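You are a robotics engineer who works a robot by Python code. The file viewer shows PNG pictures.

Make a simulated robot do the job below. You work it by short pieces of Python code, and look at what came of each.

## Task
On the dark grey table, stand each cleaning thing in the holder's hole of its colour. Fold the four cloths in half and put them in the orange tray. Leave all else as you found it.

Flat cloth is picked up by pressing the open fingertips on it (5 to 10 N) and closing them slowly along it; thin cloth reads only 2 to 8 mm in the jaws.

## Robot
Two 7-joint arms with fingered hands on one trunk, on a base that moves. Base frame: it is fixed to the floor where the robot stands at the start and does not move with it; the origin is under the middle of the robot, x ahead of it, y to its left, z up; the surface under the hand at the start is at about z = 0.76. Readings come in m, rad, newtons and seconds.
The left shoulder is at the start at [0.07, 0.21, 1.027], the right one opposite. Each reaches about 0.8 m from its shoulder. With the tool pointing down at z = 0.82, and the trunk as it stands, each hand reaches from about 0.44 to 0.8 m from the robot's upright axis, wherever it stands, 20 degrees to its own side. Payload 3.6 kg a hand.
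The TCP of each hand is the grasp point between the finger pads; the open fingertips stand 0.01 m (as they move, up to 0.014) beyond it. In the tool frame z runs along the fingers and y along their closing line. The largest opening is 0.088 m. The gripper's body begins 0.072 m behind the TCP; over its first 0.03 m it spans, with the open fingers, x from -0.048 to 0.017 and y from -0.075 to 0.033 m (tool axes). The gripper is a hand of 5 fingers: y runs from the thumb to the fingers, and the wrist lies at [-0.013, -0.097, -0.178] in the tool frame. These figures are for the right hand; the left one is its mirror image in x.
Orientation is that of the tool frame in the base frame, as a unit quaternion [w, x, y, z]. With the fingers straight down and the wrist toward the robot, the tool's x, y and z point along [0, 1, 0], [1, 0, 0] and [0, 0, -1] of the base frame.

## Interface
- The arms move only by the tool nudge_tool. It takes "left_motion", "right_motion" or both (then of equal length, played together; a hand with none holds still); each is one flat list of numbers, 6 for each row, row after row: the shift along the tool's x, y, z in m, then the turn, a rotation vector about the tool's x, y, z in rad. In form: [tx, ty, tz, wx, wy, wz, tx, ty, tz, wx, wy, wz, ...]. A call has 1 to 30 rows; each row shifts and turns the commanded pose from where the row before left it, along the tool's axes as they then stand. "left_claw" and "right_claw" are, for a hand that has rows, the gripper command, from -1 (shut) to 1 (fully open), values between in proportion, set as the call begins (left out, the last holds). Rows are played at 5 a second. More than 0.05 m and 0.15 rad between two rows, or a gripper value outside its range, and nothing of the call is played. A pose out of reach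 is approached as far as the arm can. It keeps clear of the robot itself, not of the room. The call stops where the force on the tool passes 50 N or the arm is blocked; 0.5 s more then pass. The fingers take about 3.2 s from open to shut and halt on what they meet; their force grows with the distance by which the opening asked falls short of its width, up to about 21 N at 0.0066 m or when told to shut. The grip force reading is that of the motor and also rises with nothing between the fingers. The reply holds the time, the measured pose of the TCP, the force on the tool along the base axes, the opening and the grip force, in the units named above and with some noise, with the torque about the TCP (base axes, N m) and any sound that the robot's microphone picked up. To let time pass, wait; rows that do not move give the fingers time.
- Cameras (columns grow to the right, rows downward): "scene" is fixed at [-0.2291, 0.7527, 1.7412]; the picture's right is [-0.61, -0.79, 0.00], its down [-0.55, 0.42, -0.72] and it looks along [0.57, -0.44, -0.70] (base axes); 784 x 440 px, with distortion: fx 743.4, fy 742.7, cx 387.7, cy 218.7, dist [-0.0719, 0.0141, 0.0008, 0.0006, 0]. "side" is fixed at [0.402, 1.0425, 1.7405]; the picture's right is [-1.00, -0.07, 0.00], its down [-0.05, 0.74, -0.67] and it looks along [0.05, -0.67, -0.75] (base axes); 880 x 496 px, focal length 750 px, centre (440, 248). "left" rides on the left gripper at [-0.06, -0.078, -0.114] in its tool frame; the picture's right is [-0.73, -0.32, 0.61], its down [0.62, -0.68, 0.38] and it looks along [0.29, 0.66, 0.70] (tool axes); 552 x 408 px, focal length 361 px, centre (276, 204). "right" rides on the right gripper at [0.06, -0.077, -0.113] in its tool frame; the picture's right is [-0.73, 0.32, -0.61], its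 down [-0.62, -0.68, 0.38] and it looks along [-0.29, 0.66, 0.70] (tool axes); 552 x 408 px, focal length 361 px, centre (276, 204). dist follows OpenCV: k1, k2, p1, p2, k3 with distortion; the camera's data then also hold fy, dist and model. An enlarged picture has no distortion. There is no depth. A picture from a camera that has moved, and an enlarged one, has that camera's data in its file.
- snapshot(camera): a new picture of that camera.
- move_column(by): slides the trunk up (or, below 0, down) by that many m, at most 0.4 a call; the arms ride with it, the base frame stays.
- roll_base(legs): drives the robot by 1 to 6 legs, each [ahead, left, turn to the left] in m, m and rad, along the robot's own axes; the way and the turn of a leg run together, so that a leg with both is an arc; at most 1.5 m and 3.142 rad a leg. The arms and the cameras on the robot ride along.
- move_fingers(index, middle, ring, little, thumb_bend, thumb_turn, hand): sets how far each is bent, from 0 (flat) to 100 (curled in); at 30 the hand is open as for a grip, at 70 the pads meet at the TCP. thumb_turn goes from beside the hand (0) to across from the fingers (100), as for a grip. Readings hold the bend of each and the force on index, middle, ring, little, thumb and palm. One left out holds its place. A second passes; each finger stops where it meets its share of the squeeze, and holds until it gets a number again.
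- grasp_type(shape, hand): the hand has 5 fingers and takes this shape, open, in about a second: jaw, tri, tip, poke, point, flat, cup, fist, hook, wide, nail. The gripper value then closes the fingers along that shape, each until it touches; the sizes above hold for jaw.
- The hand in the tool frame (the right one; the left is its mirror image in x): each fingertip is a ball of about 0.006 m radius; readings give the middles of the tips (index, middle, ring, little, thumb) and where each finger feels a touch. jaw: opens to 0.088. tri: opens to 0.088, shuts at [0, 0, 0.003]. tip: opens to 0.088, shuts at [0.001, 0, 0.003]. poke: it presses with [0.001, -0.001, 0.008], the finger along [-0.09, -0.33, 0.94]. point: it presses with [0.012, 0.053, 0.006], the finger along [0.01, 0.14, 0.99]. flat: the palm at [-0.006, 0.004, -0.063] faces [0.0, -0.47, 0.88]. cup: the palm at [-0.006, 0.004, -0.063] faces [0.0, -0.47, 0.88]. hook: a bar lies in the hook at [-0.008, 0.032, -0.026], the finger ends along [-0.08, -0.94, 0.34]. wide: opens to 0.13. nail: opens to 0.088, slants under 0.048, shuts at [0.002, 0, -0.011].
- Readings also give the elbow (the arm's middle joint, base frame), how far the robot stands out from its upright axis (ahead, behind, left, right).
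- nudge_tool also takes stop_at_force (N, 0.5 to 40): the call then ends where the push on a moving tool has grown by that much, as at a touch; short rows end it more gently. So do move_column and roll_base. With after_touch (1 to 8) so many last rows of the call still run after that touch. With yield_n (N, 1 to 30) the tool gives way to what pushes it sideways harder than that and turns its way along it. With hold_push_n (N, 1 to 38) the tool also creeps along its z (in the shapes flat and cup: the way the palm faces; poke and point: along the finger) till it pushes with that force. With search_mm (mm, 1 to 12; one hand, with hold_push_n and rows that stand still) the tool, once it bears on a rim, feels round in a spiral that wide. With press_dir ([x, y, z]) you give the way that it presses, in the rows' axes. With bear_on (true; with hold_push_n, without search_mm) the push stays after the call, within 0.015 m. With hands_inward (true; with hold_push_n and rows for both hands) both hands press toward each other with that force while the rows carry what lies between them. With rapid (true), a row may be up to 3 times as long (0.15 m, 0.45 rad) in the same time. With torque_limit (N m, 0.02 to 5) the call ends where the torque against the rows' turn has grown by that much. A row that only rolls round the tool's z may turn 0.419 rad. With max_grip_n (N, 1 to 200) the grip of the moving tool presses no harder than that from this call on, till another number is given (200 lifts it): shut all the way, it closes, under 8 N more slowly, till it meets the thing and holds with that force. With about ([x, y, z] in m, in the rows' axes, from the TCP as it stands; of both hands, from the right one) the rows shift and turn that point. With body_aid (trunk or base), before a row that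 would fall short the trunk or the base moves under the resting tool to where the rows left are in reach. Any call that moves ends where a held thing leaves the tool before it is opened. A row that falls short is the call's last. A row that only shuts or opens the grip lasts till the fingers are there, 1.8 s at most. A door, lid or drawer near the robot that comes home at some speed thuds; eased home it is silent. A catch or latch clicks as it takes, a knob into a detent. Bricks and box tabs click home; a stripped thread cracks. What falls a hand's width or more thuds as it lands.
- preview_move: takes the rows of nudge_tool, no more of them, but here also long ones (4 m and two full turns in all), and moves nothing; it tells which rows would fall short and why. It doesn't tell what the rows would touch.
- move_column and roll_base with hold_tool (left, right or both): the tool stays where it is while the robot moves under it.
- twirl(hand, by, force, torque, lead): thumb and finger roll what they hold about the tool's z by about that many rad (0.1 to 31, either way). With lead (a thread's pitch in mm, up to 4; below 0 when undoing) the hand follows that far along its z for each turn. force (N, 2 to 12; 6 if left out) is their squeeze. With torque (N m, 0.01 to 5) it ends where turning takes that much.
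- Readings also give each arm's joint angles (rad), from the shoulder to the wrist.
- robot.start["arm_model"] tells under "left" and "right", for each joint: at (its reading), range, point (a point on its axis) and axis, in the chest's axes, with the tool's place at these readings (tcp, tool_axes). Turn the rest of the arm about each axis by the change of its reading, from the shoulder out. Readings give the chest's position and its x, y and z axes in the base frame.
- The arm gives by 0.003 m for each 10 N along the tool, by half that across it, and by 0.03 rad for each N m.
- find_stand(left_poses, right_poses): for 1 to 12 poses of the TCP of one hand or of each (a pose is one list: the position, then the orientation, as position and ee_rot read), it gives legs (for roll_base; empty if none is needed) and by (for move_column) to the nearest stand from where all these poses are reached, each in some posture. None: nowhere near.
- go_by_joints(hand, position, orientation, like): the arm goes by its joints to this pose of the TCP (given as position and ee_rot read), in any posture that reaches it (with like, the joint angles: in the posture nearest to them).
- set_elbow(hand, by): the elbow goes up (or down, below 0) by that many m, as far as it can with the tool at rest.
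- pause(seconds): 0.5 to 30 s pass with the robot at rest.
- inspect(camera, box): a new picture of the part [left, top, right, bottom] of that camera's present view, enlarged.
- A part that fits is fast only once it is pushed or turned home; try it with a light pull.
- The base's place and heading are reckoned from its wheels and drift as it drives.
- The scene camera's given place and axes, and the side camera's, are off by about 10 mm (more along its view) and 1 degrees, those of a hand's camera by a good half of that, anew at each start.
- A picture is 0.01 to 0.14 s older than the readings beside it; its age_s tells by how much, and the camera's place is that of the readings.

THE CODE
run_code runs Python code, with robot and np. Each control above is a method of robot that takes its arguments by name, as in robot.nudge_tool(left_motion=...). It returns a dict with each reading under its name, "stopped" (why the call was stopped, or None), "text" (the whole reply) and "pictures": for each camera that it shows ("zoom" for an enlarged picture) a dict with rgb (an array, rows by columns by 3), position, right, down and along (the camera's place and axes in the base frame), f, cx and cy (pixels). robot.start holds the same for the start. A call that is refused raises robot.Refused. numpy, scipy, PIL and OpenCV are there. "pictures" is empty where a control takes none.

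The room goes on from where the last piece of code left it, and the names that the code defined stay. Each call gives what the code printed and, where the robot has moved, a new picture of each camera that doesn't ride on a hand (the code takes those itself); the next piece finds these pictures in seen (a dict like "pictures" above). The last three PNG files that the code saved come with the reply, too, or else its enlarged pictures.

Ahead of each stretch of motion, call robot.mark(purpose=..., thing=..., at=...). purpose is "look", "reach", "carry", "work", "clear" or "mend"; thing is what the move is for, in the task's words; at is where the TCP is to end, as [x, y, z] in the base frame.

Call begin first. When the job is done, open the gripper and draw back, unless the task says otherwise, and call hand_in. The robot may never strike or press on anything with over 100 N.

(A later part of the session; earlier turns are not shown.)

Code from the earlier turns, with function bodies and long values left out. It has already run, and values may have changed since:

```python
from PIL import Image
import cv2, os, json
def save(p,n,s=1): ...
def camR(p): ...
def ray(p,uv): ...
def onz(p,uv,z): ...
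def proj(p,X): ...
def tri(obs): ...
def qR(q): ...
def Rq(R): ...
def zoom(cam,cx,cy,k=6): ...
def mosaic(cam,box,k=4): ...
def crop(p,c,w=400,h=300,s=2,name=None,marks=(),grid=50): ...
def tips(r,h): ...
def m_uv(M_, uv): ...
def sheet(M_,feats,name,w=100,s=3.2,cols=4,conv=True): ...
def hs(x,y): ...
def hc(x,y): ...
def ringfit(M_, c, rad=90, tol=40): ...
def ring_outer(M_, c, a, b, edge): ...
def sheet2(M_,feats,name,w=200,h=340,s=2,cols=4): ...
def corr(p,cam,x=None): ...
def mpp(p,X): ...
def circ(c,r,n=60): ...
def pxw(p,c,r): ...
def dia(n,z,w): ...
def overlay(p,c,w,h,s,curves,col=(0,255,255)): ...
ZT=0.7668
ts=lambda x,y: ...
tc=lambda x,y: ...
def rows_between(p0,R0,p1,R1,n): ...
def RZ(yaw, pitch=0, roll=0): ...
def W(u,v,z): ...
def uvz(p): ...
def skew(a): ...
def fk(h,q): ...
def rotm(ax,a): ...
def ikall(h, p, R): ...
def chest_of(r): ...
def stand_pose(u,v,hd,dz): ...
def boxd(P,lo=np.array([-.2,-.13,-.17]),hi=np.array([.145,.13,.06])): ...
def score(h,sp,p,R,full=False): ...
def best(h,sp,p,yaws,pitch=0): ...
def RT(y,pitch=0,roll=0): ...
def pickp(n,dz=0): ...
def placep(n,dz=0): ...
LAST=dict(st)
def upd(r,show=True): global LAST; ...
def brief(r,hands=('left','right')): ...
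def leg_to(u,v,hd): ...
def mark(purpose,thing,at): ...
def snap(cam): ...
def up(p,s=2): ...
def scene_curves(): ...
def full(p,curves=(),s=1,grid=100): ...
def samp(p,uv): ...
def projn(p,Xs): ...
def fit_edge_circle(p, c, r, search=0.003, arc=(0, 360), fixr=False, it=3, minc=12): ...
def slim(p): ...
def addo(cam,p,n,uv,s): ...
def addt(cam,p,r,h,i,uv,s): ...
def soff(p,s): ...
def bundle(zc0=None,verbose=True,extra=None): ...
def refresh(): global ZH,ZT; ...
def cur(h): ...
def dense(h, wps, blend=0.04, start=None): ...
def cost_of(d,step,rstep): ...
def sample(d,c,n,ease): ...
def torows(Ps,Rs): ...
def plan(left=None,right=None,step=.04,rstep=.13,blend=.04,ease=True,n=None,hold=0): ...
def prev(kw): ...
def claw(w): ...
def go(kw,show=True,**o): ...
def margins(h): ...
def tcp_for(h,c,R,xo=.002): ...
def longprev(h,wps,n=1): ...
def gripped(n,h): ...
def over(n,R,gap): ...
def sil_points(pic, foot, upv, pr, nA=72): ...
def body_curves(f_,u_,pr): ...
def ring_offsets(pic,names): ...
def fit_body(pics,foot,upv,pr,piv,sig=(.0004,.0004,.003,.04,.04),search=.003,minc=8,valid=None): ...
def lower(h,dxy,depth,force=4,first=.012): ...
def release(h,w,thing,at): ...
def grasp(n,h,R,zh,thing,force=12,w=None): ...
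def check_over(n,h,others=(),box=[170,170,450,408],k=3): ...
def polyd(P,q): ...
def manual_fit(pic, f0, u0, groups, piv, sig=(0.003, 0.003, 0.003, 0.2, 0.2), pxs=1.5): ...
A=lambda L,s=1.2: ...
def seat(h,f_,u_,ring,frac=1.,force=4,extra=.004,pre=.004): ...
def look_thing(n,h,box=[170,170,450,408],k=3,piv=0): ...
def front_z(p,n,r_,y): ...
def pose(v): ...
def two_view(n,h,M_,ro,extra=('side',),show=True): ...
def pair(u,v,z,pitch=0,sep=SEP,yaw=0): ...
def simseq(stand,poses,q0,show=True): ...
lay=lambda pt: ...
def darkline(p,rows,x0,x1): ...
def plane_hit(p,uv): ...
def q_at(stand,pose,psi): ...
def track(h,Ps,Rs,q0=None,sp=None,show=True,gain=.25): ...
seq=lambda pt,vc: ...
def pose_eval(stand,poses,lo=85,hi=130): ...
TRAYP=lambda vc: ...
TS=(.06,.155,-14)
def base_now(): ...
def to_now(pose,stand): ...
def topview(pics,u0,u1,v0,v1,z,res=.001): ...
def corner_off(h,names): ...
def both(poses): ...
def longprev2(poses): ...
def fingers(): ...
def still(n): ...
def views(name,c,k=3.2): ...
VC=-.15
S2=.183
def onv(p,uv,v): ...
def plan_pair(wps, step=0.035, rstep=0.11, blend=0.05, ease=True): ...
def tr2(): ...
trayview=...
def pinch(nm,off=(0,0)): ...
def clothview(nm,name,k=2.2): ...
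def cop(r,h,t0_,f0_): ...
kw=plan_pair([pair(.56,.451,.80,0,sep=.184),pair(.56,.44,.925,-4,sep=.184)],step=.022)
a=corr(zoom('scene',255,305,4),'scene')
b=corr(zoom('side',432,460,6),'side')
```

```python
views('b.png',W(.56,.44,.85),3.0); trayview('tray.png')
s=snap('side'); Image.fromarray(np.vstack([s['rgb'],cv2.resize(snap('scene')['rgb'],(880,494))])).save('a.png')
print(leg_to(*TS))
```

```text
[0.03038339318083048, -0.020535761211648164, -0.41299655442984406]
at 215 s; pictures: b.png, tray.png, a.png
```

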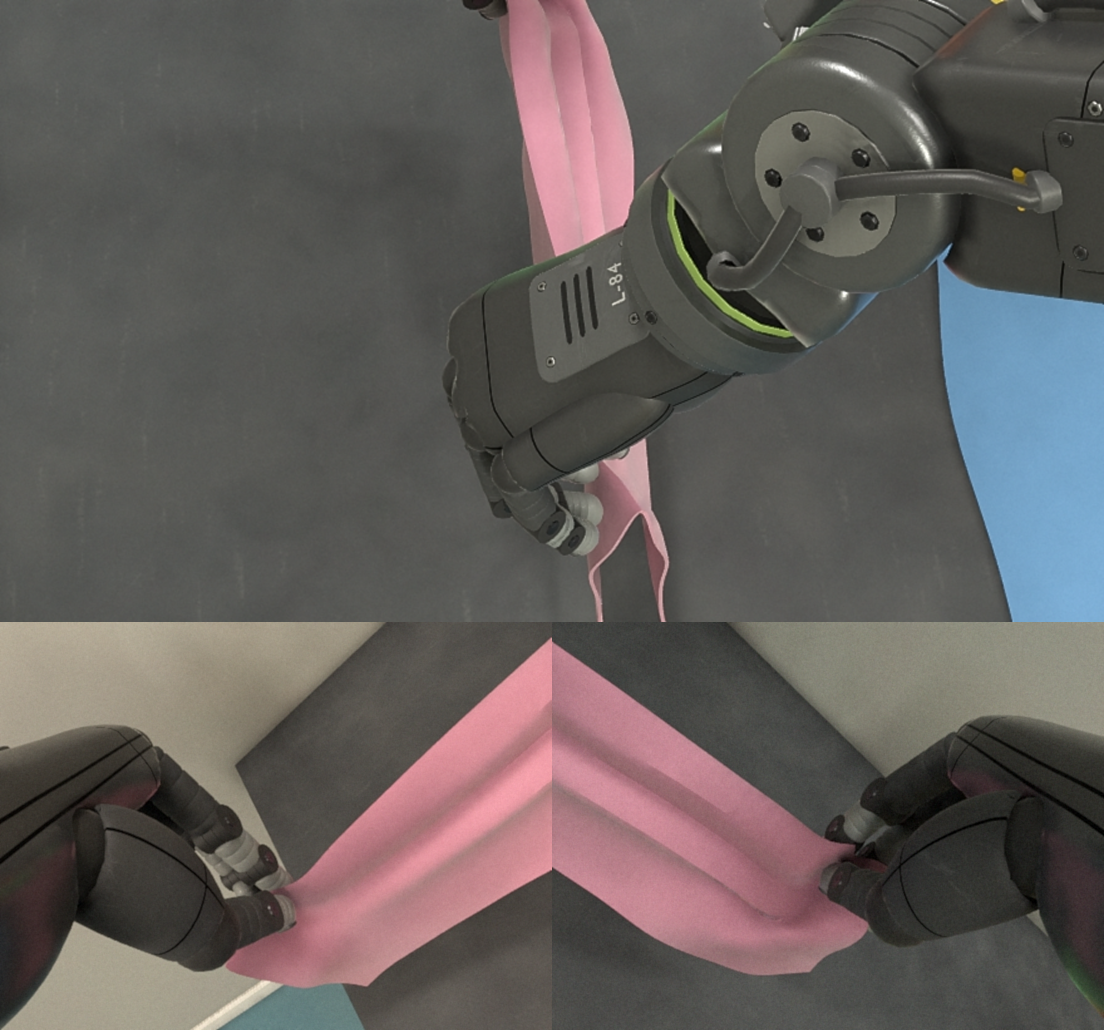

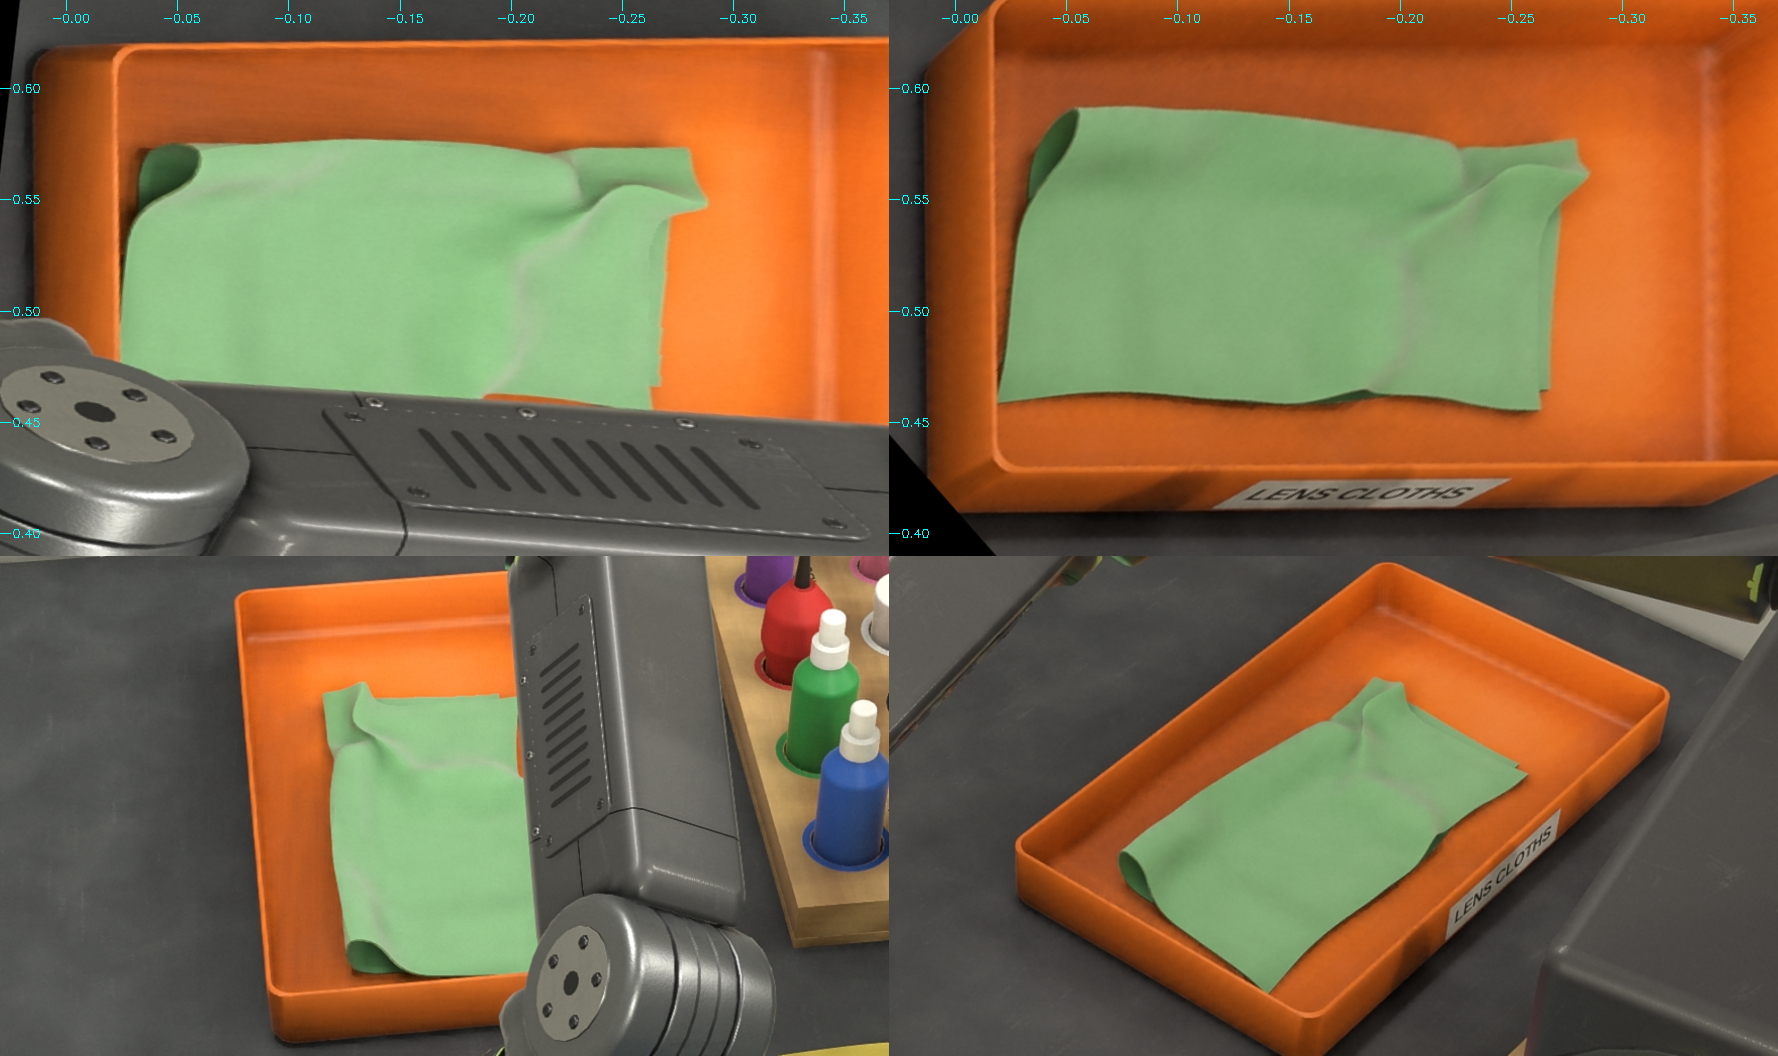

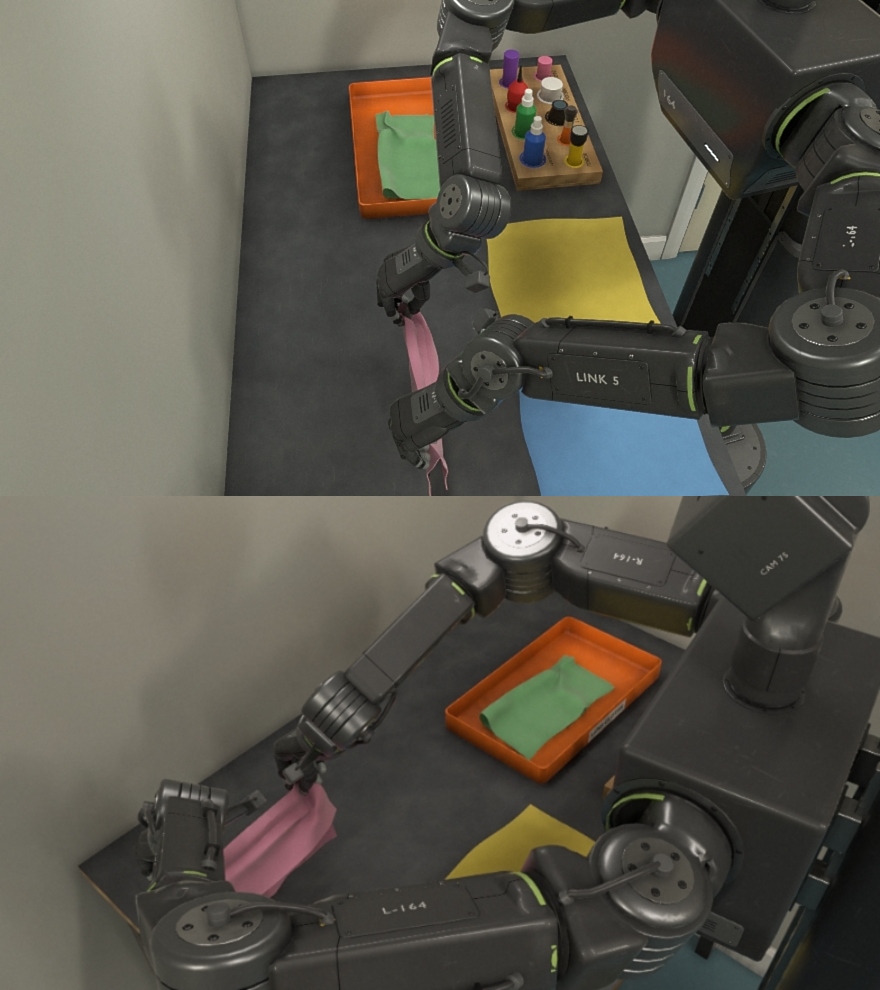

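```python
mark('carry','pink cloth',W(.568,VC,.80))
r=upd(robot.roll_base(legs=[leg_to(*TS)]))
for h in('left','right'): print(h,uvz(cur(h)[0]).round(4), uvz(np.array(LAST[h+'_elbow'])).round(3))
c=(cur('left')[0]+cur('right')[0])/2
views('b.png',c-[0,0,.06],3.0)
kw=plan_pair([pair(.56,.06,.925,-10,sep=S2),pair(.51,-.03,.925,-12,sep=S2),pair(.462,VC+.01,.92,-14,sep=S2),pair(.458,VC,.90,-14,sep=S2)],step=.032)
print(prev(kw)); tr2()
```

```text
t 217.0 stopped: None
  left uvz [0.6898 0.2682 0.9218] yaw -23.7 tilt 3.9 F [-0.1, -0.1, 0.2] w 0.0 g 21.1 q [1.8, 0.91, -2.16, 1.68, 1.22, -0.69, 0.82] elb [0.433 0.513 1.224]
  right uvz [0.6152 0.0994 0.9206] yaw -23.5 tilt 4.3 F [0.5, 0.9, 0.2] w 0.0018 g 21.0 q [1.62, 0.01, -1.92, 1.4, -2.06, 1.26, -1.42] elb [ 0.383 -0.115  1.199]
left [0.6898 0.2682 0.9218] [0.433 0.513 1.224]
right [0.6152 0.0994 0.9206] [ 0.383 -0.115  1.199]
preview 14 rows: ['every row is in reach']
True
left q [ 1.72 -0.11 -2.02  1.6   1.32 -1.26  2.04] err 0.0000 margin 0.08 elbow min [0.44 0.21 1.2 ] max [0.49 0.52 1.23]
right q [ 1.63  1.18 -1.95  1.93 -1.92  0.92 -2.5 ] err 0.0000 margin 0.21 elbow min [ 0.15 -0.37  1.19] max [ 0.39 -0.11  1.23]
at 219 s; pictures: scene, side, b.png
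```

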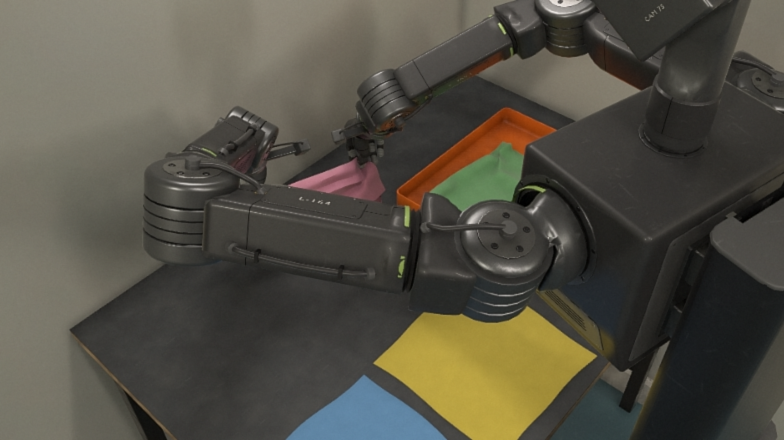

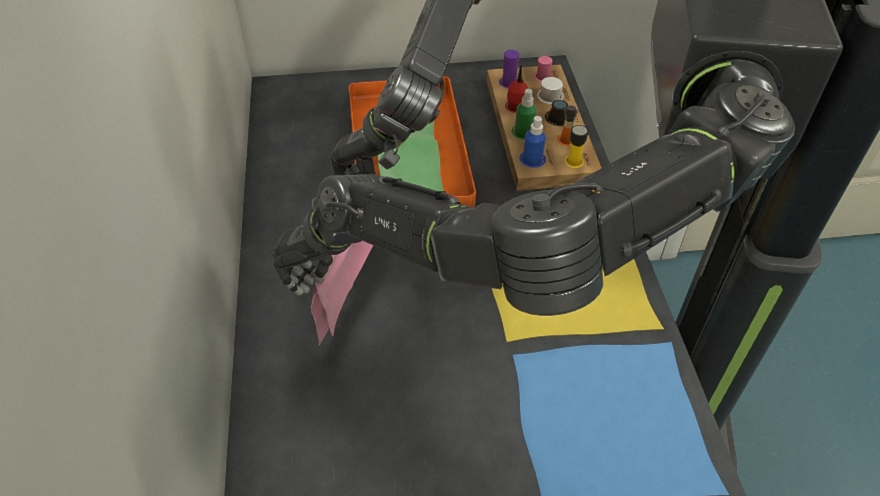

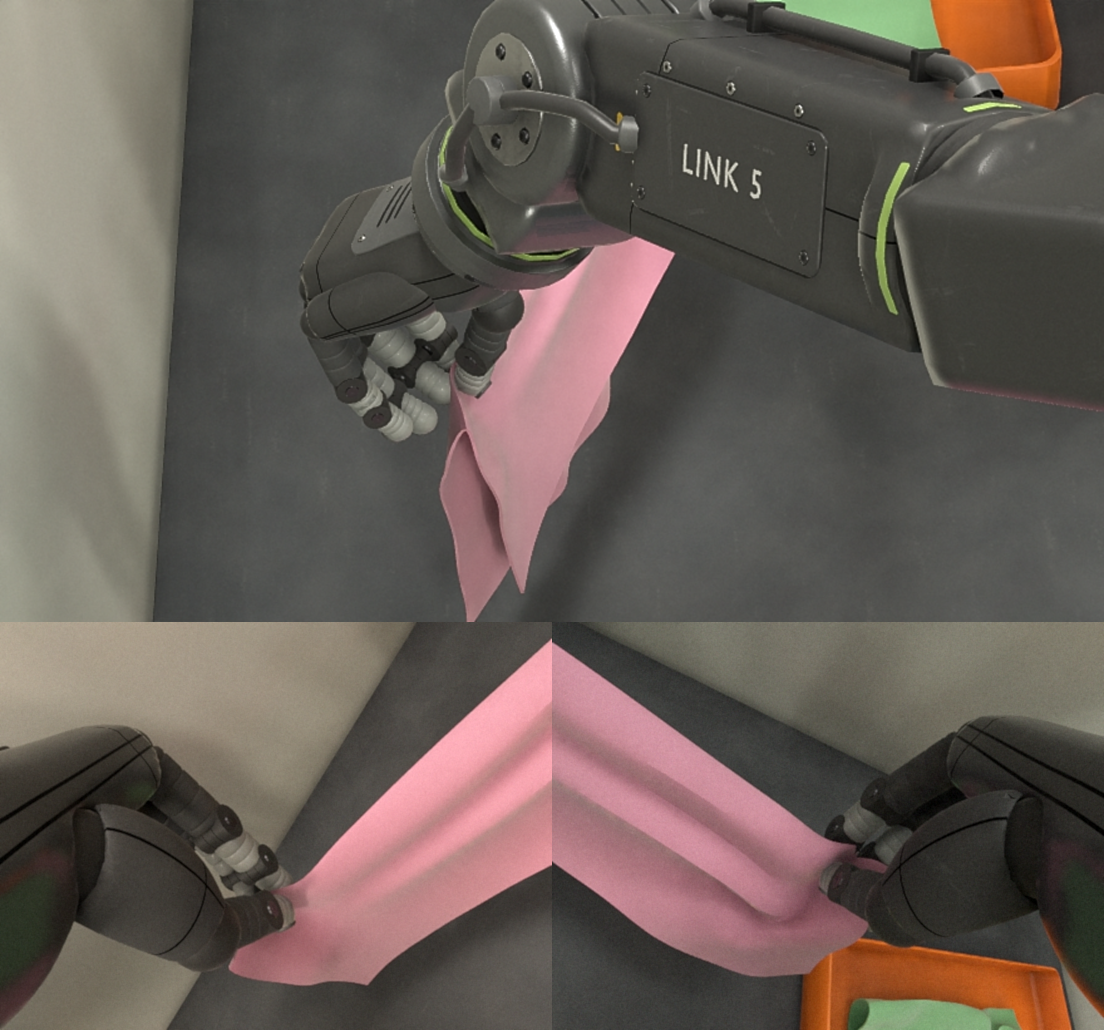

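```python
kw=plan_pair([pair(.57,.07,.934,-9,sep=S2),pair(.51,-.04,.934,-12,sep=S2),pair(.464,VC+.008,.925,-14,sep=S2),pair(.460,VC,.90,-14,sep=S2)],step=.032)
ok=prev(kw); tr2()
if ok:
    go(kw); views('b.png',W(.47,VC,.83),3.0); trayview('tray.png')
```

```text
preview 14 rows: ['every row is in reach']
left q [ 1.72 -0.11 -2.03  1.59  1.32 -1.25  2.03] err 0.0000 margin 0.08 elbow min [0.44 0.21 1.2 ] max [0.49 0.52 1.24]
right q [ 1.63  1.17 -1.95  1.92 -1.92  0.92 -2.51] err 0.0000 margin 0.22 elbow min [ 0.16 -0.37  1.19] max [ 0.39 -0.11  1.23]
t 223.0 stopped: None
  > left joints allow a turn about the tool's z of: [2.618, -0.698]
  > right joints allow a turn about the tool's z of: [1.571, -0.175]
  left uvz [ 0.4595 -0.0582  0.9004] yaw 0.1 tilt 14.0 F [0.1, 0.3, -0.1] w 0.0 g 21.3 q [1.61, -0.06, -1.91, 1.61, 1.21, -1.37, 2.0] elb [0.464 0.226 1.196]
  right uvz [ 0.4603 -0.2408  0.8998] yaw 0.3 tilt 13.9 F [0.5, 0.4, 0.2] w 0.0018 g 21.0 q [1.77, 1.14, -2.13, 1.93, -1.89, 0.85, -2.48] elb [ 0.159 -0.363  1.208]
at 223 s; pictures: scene, side, b.png, tray.png
```

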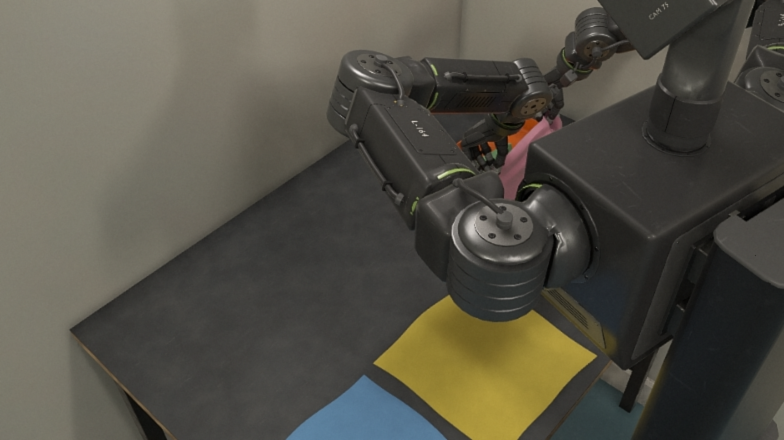

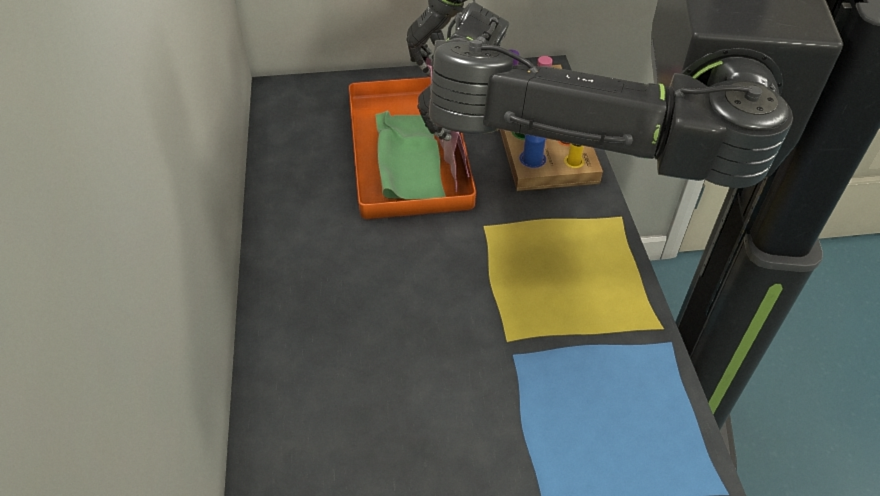

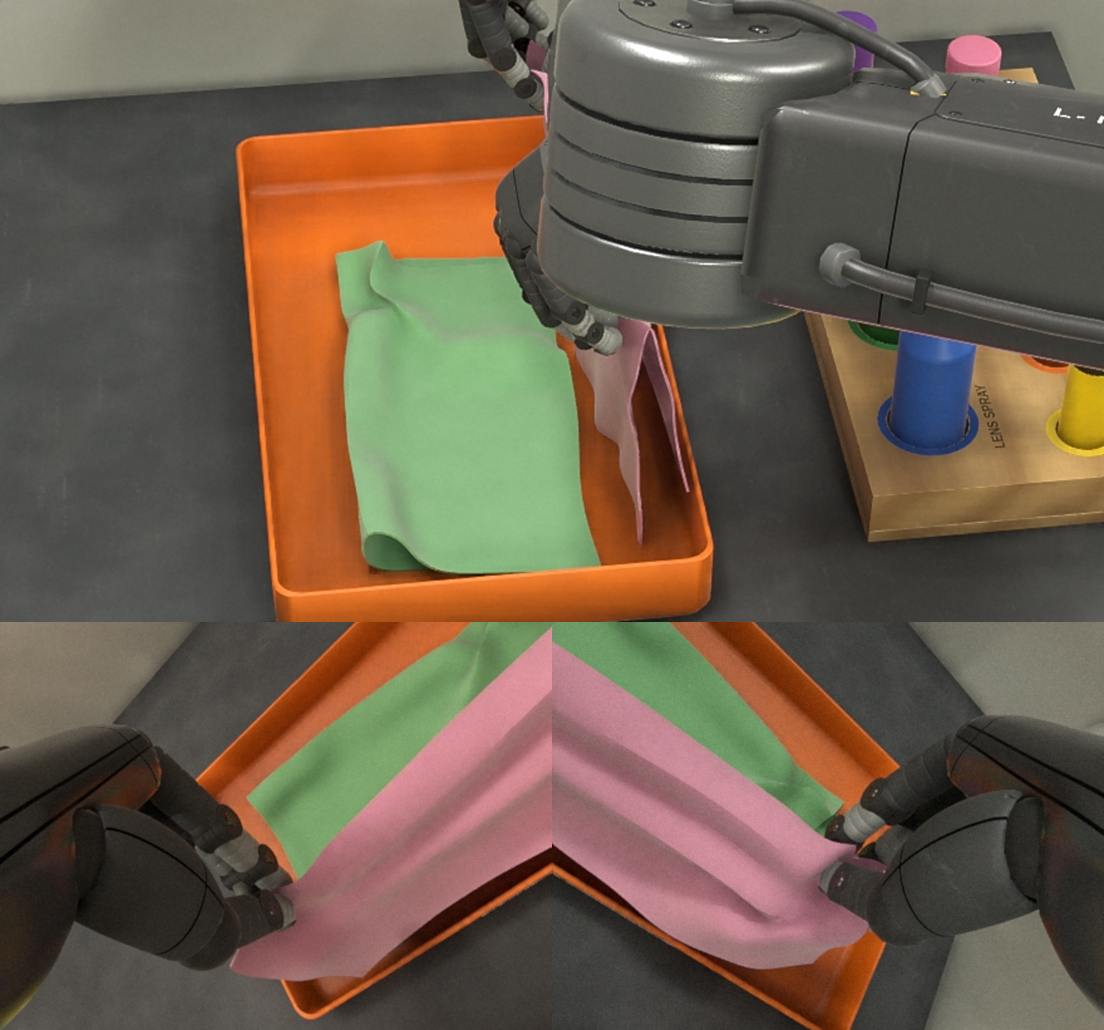

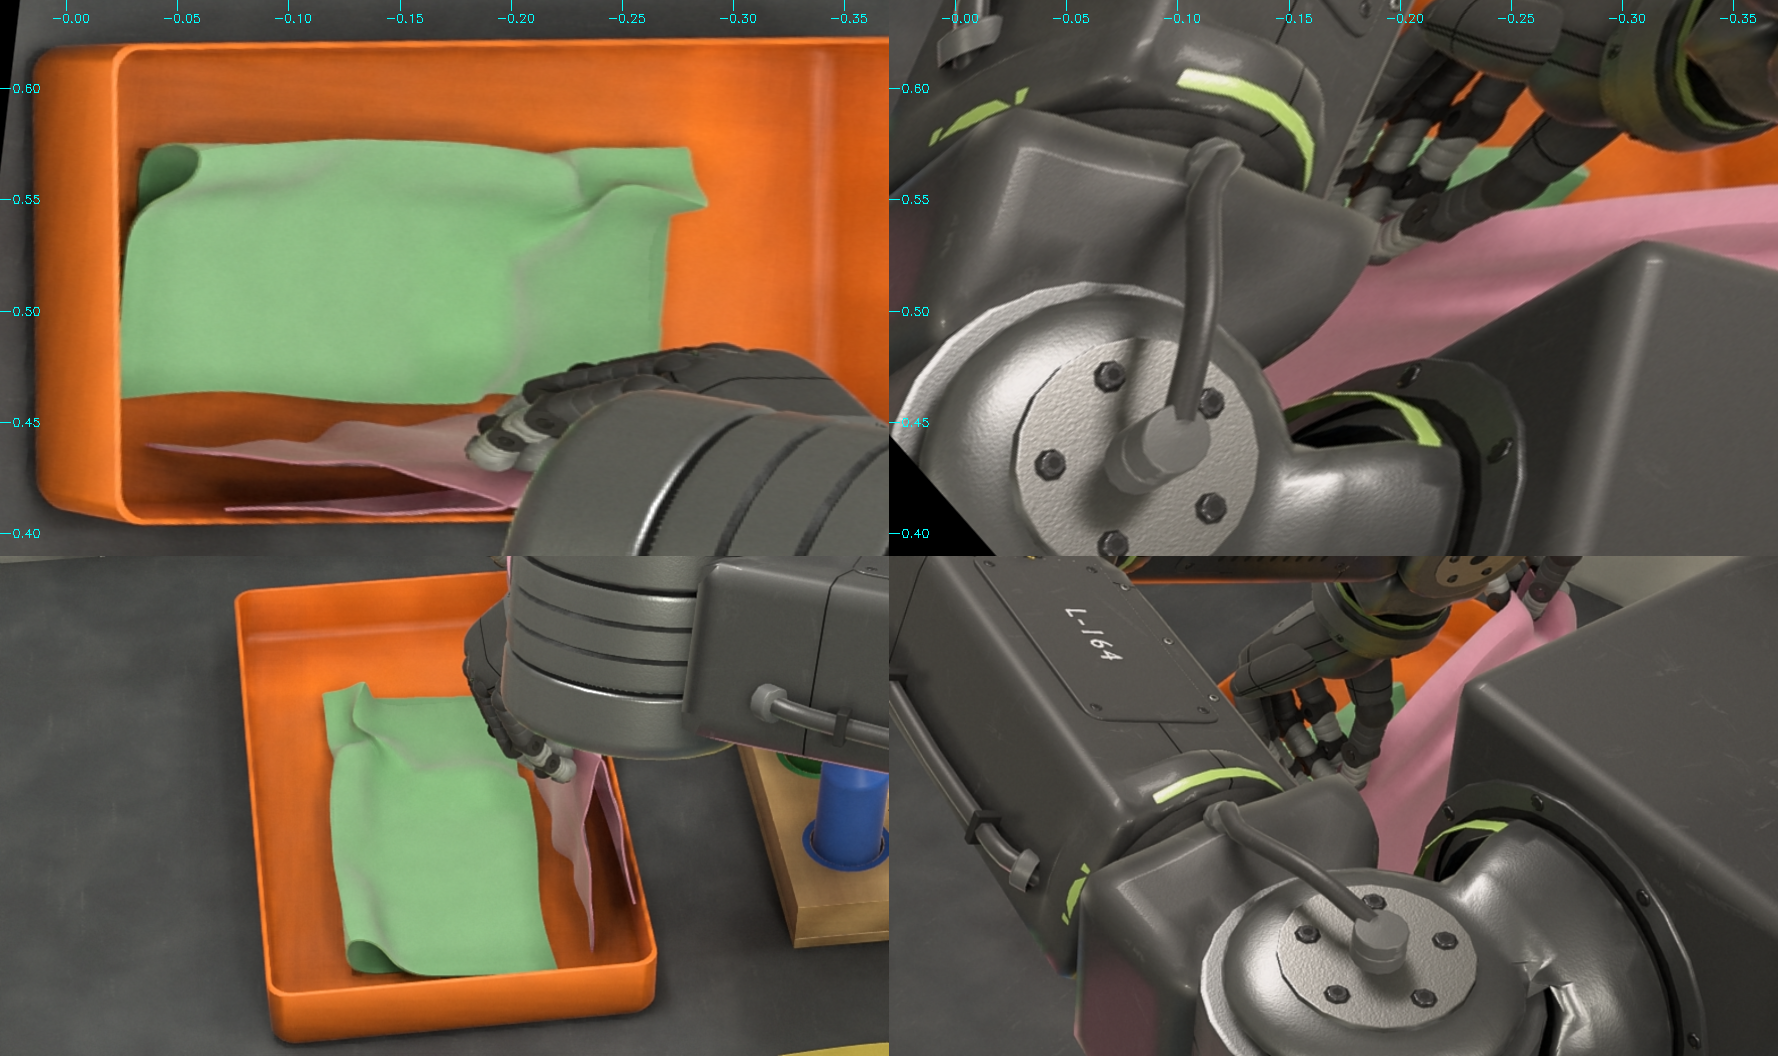

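```python
a=corr(zoom('side',450,160,6),'side'); L=corr(up(snap('left')),'left'); Rr=corr(up(snap('right')),'right')
Image.fromarray(np.vstack([cv2.resize(a['rgb'],(1104,622)),L['rgb']])).save('a.png'); Image.fromarray(Rr['rgb']).save('b.png'); print(a['rgb'].shape)
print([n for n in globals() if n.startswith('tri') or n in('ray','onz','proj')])
```

```text
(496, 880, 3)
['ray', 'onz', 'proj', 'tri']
at 223 s; pictures: a.png, b.png
```

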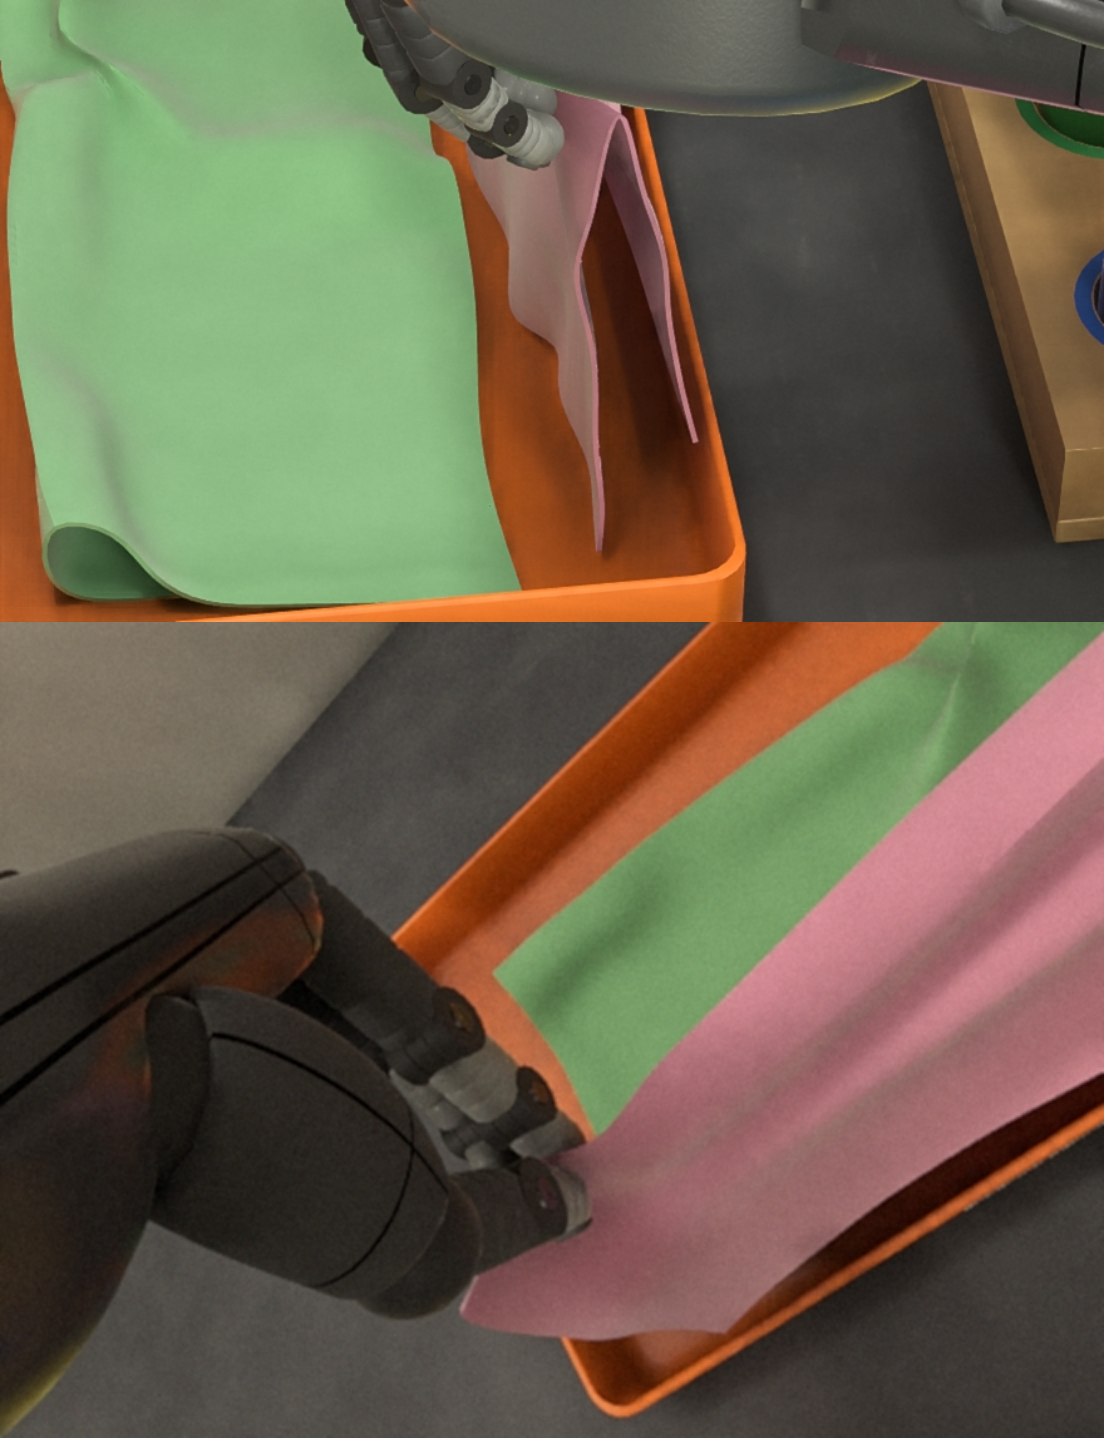

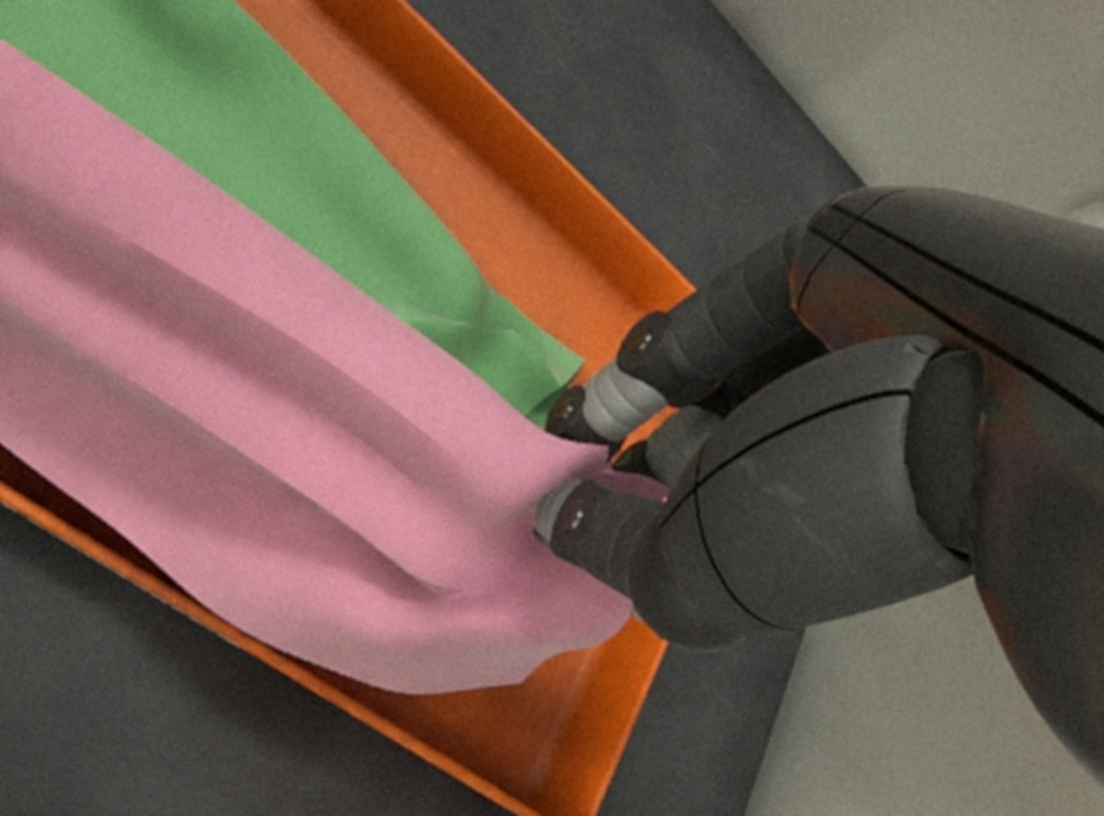

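```python
k=880/1104
def T2(p1,u1,p2,u2):
    try: return tri([(p1,u1),(p2,u2)])
    except Exception as e: return tri(p1,u1,p2,u2)
for nm,u1,u2 in [('near corner',(695*k,441*k),(726,1332-622)),('apex',(618*k,118*k),(463,1315-622))]:
    x=T2(a,u1,L,u2); print(nm,x if not isinstance(x,tuple) else (uvz(x[0]).round(4),x[1:]))
    if not isinstance(x,tuple): print(uvz(x))
for z in(.77,.78,.79,.80): print(z,uvz(onz(a,(600*k,550*k),z)).round(3),uvz(onz(a,(512*k,305*k),z)).round(3))
```

```text
near corner (array([ 0.4179, -0.0393,  0.8041]), ([array([-4. , -0.1]), array([1.8, 4.2])],))
apex (array([ 0.4401, -0.0336,  0.912 ]), ([array([-4.1, -0.6]), array([1.8, 6.5])],))
0.77 [ 0.439 -0.039  0.77 ] [ 0.449 -0.131  0.77 ]
0.78 [ 0.441 -0.029  0.78 ] [ 0.451 -0.12   0.78 ]
0.79 [ 0.442 -0.019  0.79 ] [ 0.452 -0.109  0.79 ]
0.8 [ 0.444 -0.009  0.8  ] [ 0.454 -0.097  0.8  ]
at 223 s; pictures: none, as the robot has not moved
```

```python
kw=plan_pair([pair(.481,VC,.899,-14,sep=S2),pair(.486,VC,.872,-14,sep=S2),pair(.528,VC,.844,-14,sep=S2),pair(.566,VC,.802,-14,sep=S2)],step=.014,blend=.015)
ok=prev(kw); tr2()
if ok:
    go(kw); views('b.png',W(.52,VC,.79),3.2); trayview('tray.png')
```

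```text
preview 13 rows: ['every row is in reach']
left q [ 1.35 -0.1  -1.94  1.05  1.1  -1.14  1.62] err 0.0000 margin 0.11 elbow min [0.45 0.21 1.12] max [0.46 0.22 1.21]
right q [ 1.34  0.76 -1.84  1.3  -1.82  0.74 -2.69] err 0.0000 margin 0.31 elbow min [ 0.16 -0.37  1.13] max [ 0.26 -0.31  1.2 ]
t 226.4 stopped: None
  > left joints allow a turn about the tool's z of: [1.745, -0.524]
  > right joints allow a turn about the tool's z of: [1.745, 0.0]
  left uvz [ 0.5662 -0.0583  0.8016] yaw 0.1 tilt 14.1 F [0.3, -0.8, -0.2] w 0.0 g 20.4 q [1.23, -0.06, -1.72, 1.06, 0.91, -1.26, 1.55] elb [0.444 0.228 1.085]
  right uvz [ 0.5664 -0.2422  0.8018] yaw -0.3 tilt 14.1 F [0.4, 0.2, 0.9] w 0.0018 g 20.9 q [1.48, 0.73, -2.08, 1.31, -1.72, 0.63, -2.64] elb [ 0.27  -0.304  1.155]
at 229 s; pictures: scene, side, b.png, tray.png
```

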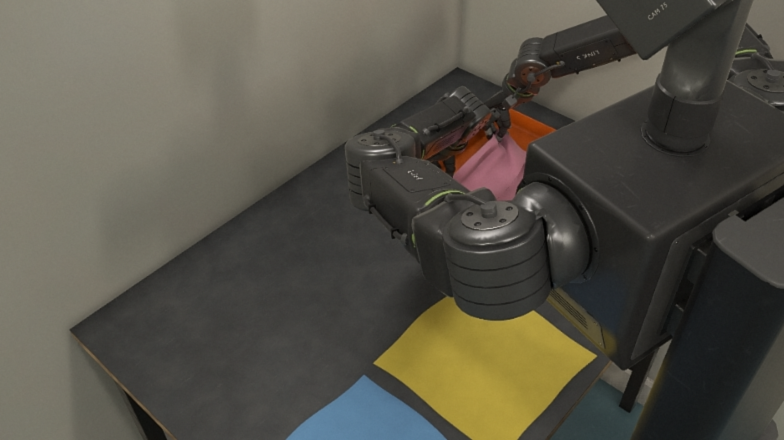

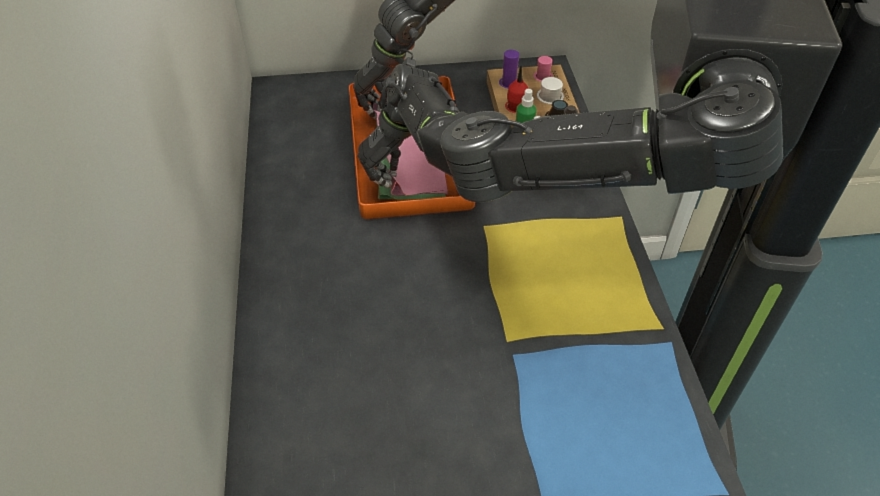

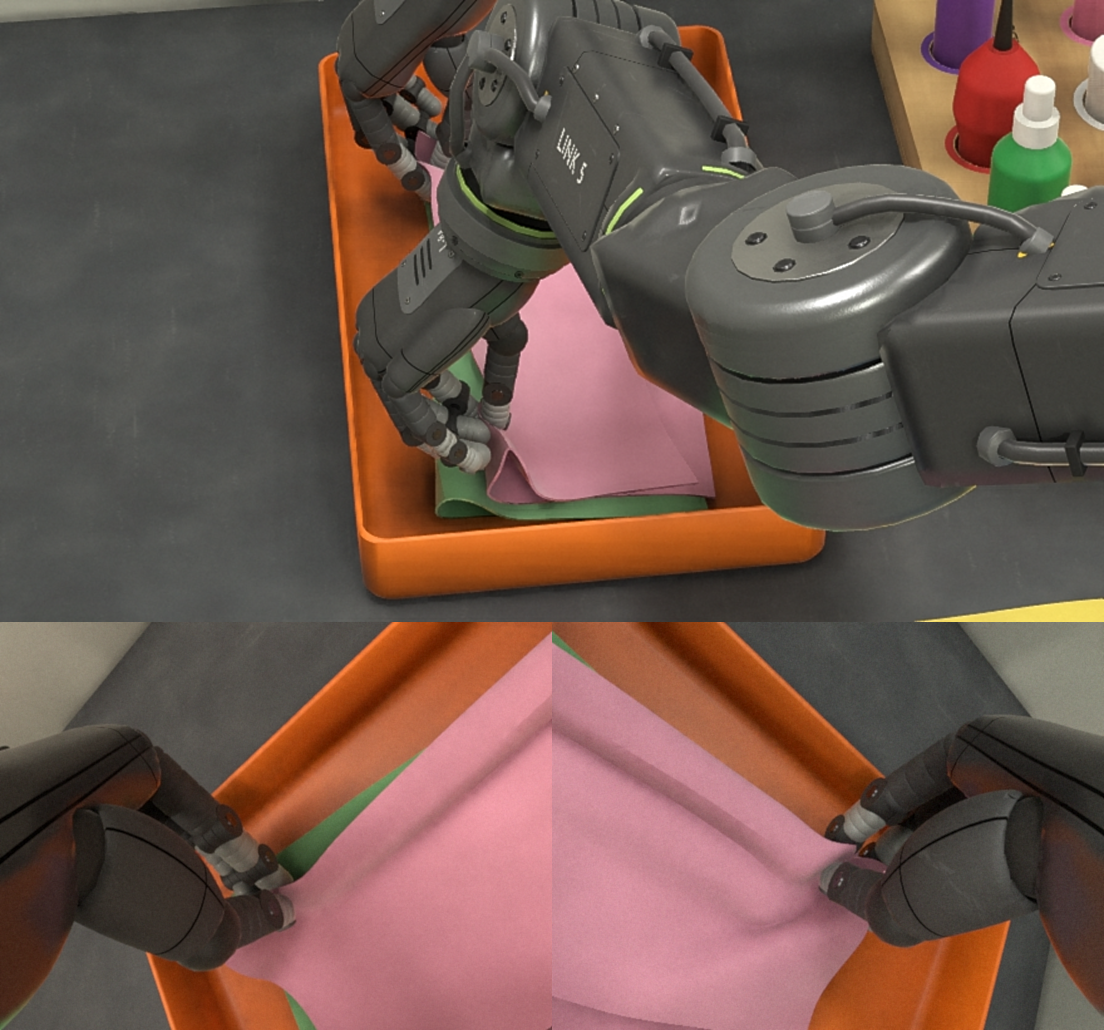

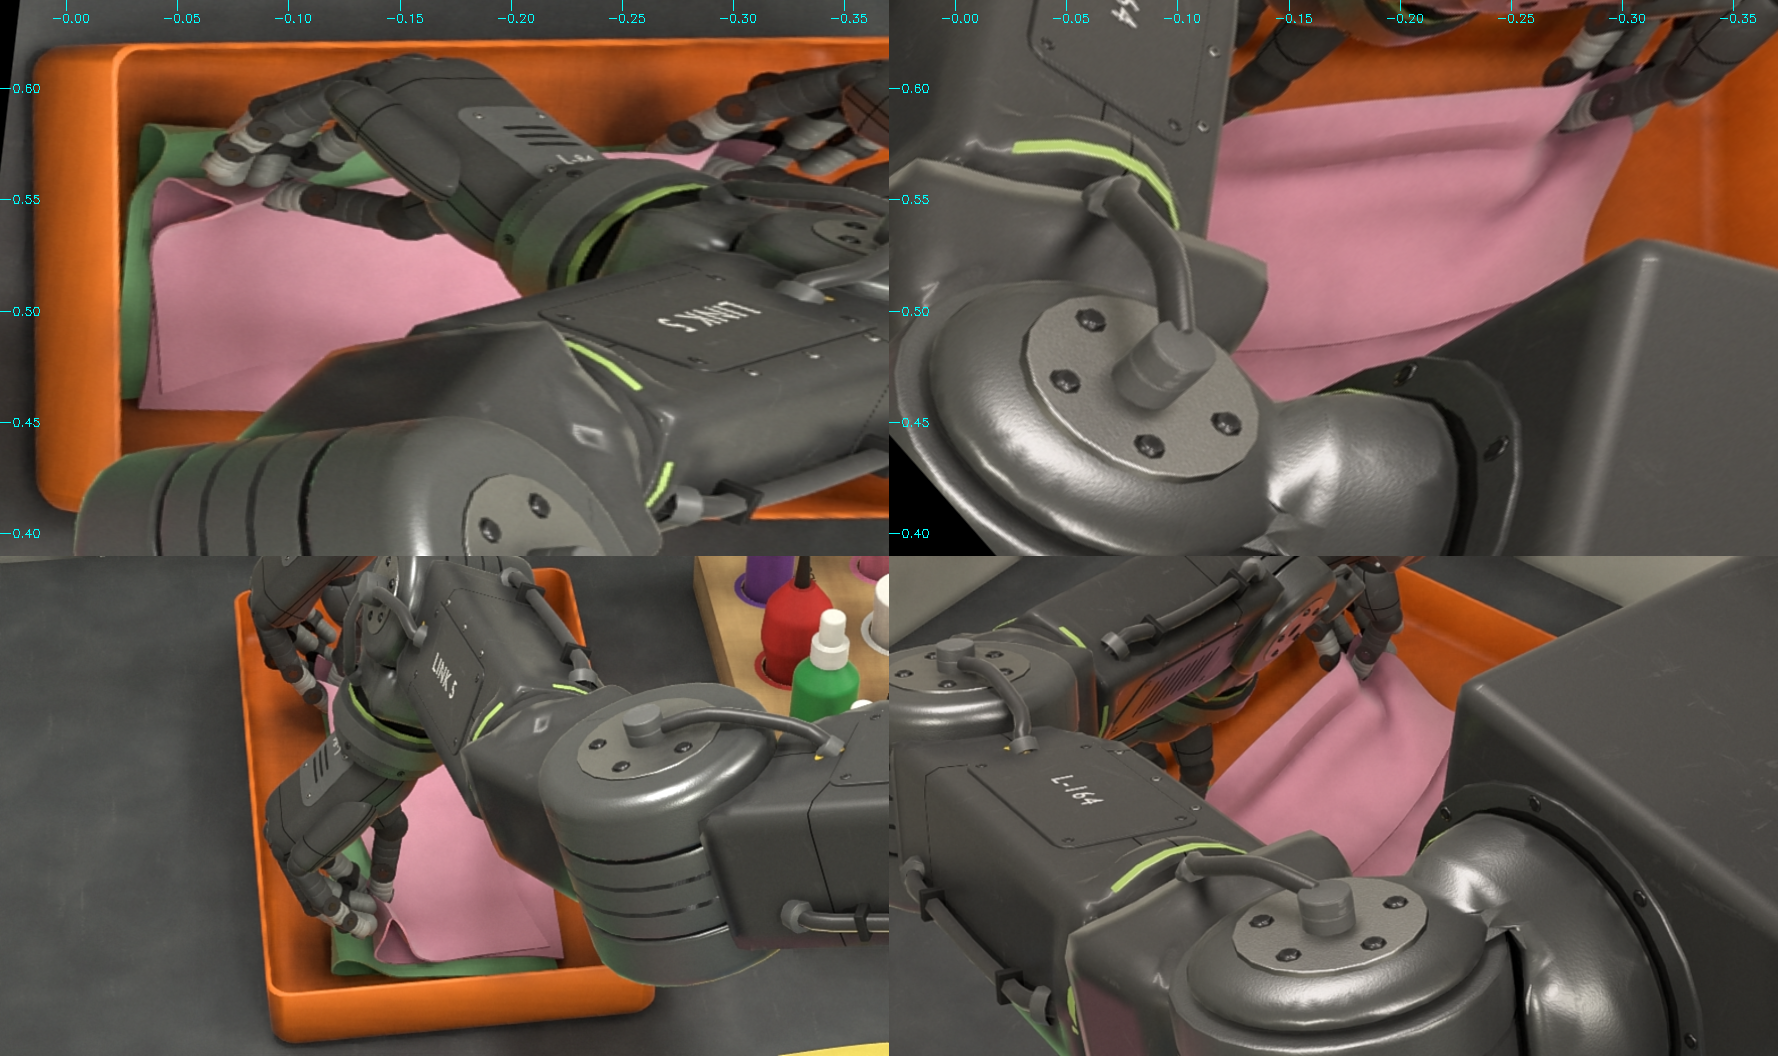

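```python
L=corr(up(snap('left')),'left'); Rr=corr(up(snap('right')),'right'); b=corr(zoom('scene',500,170,5),'scene')
tv=topview([Rr,b],.39,.64,-.37,.03,ZT+.011,.00045)
Image.fromarray(np.hstack(tv)).save('top.png'); Image.fromarray(np.vstack([Rr['rgb'],cv2.resize(b['rgb'],(1104,620))])).save('a.png')
```

```text
at 229 s; pictures: top.png, a.png
```

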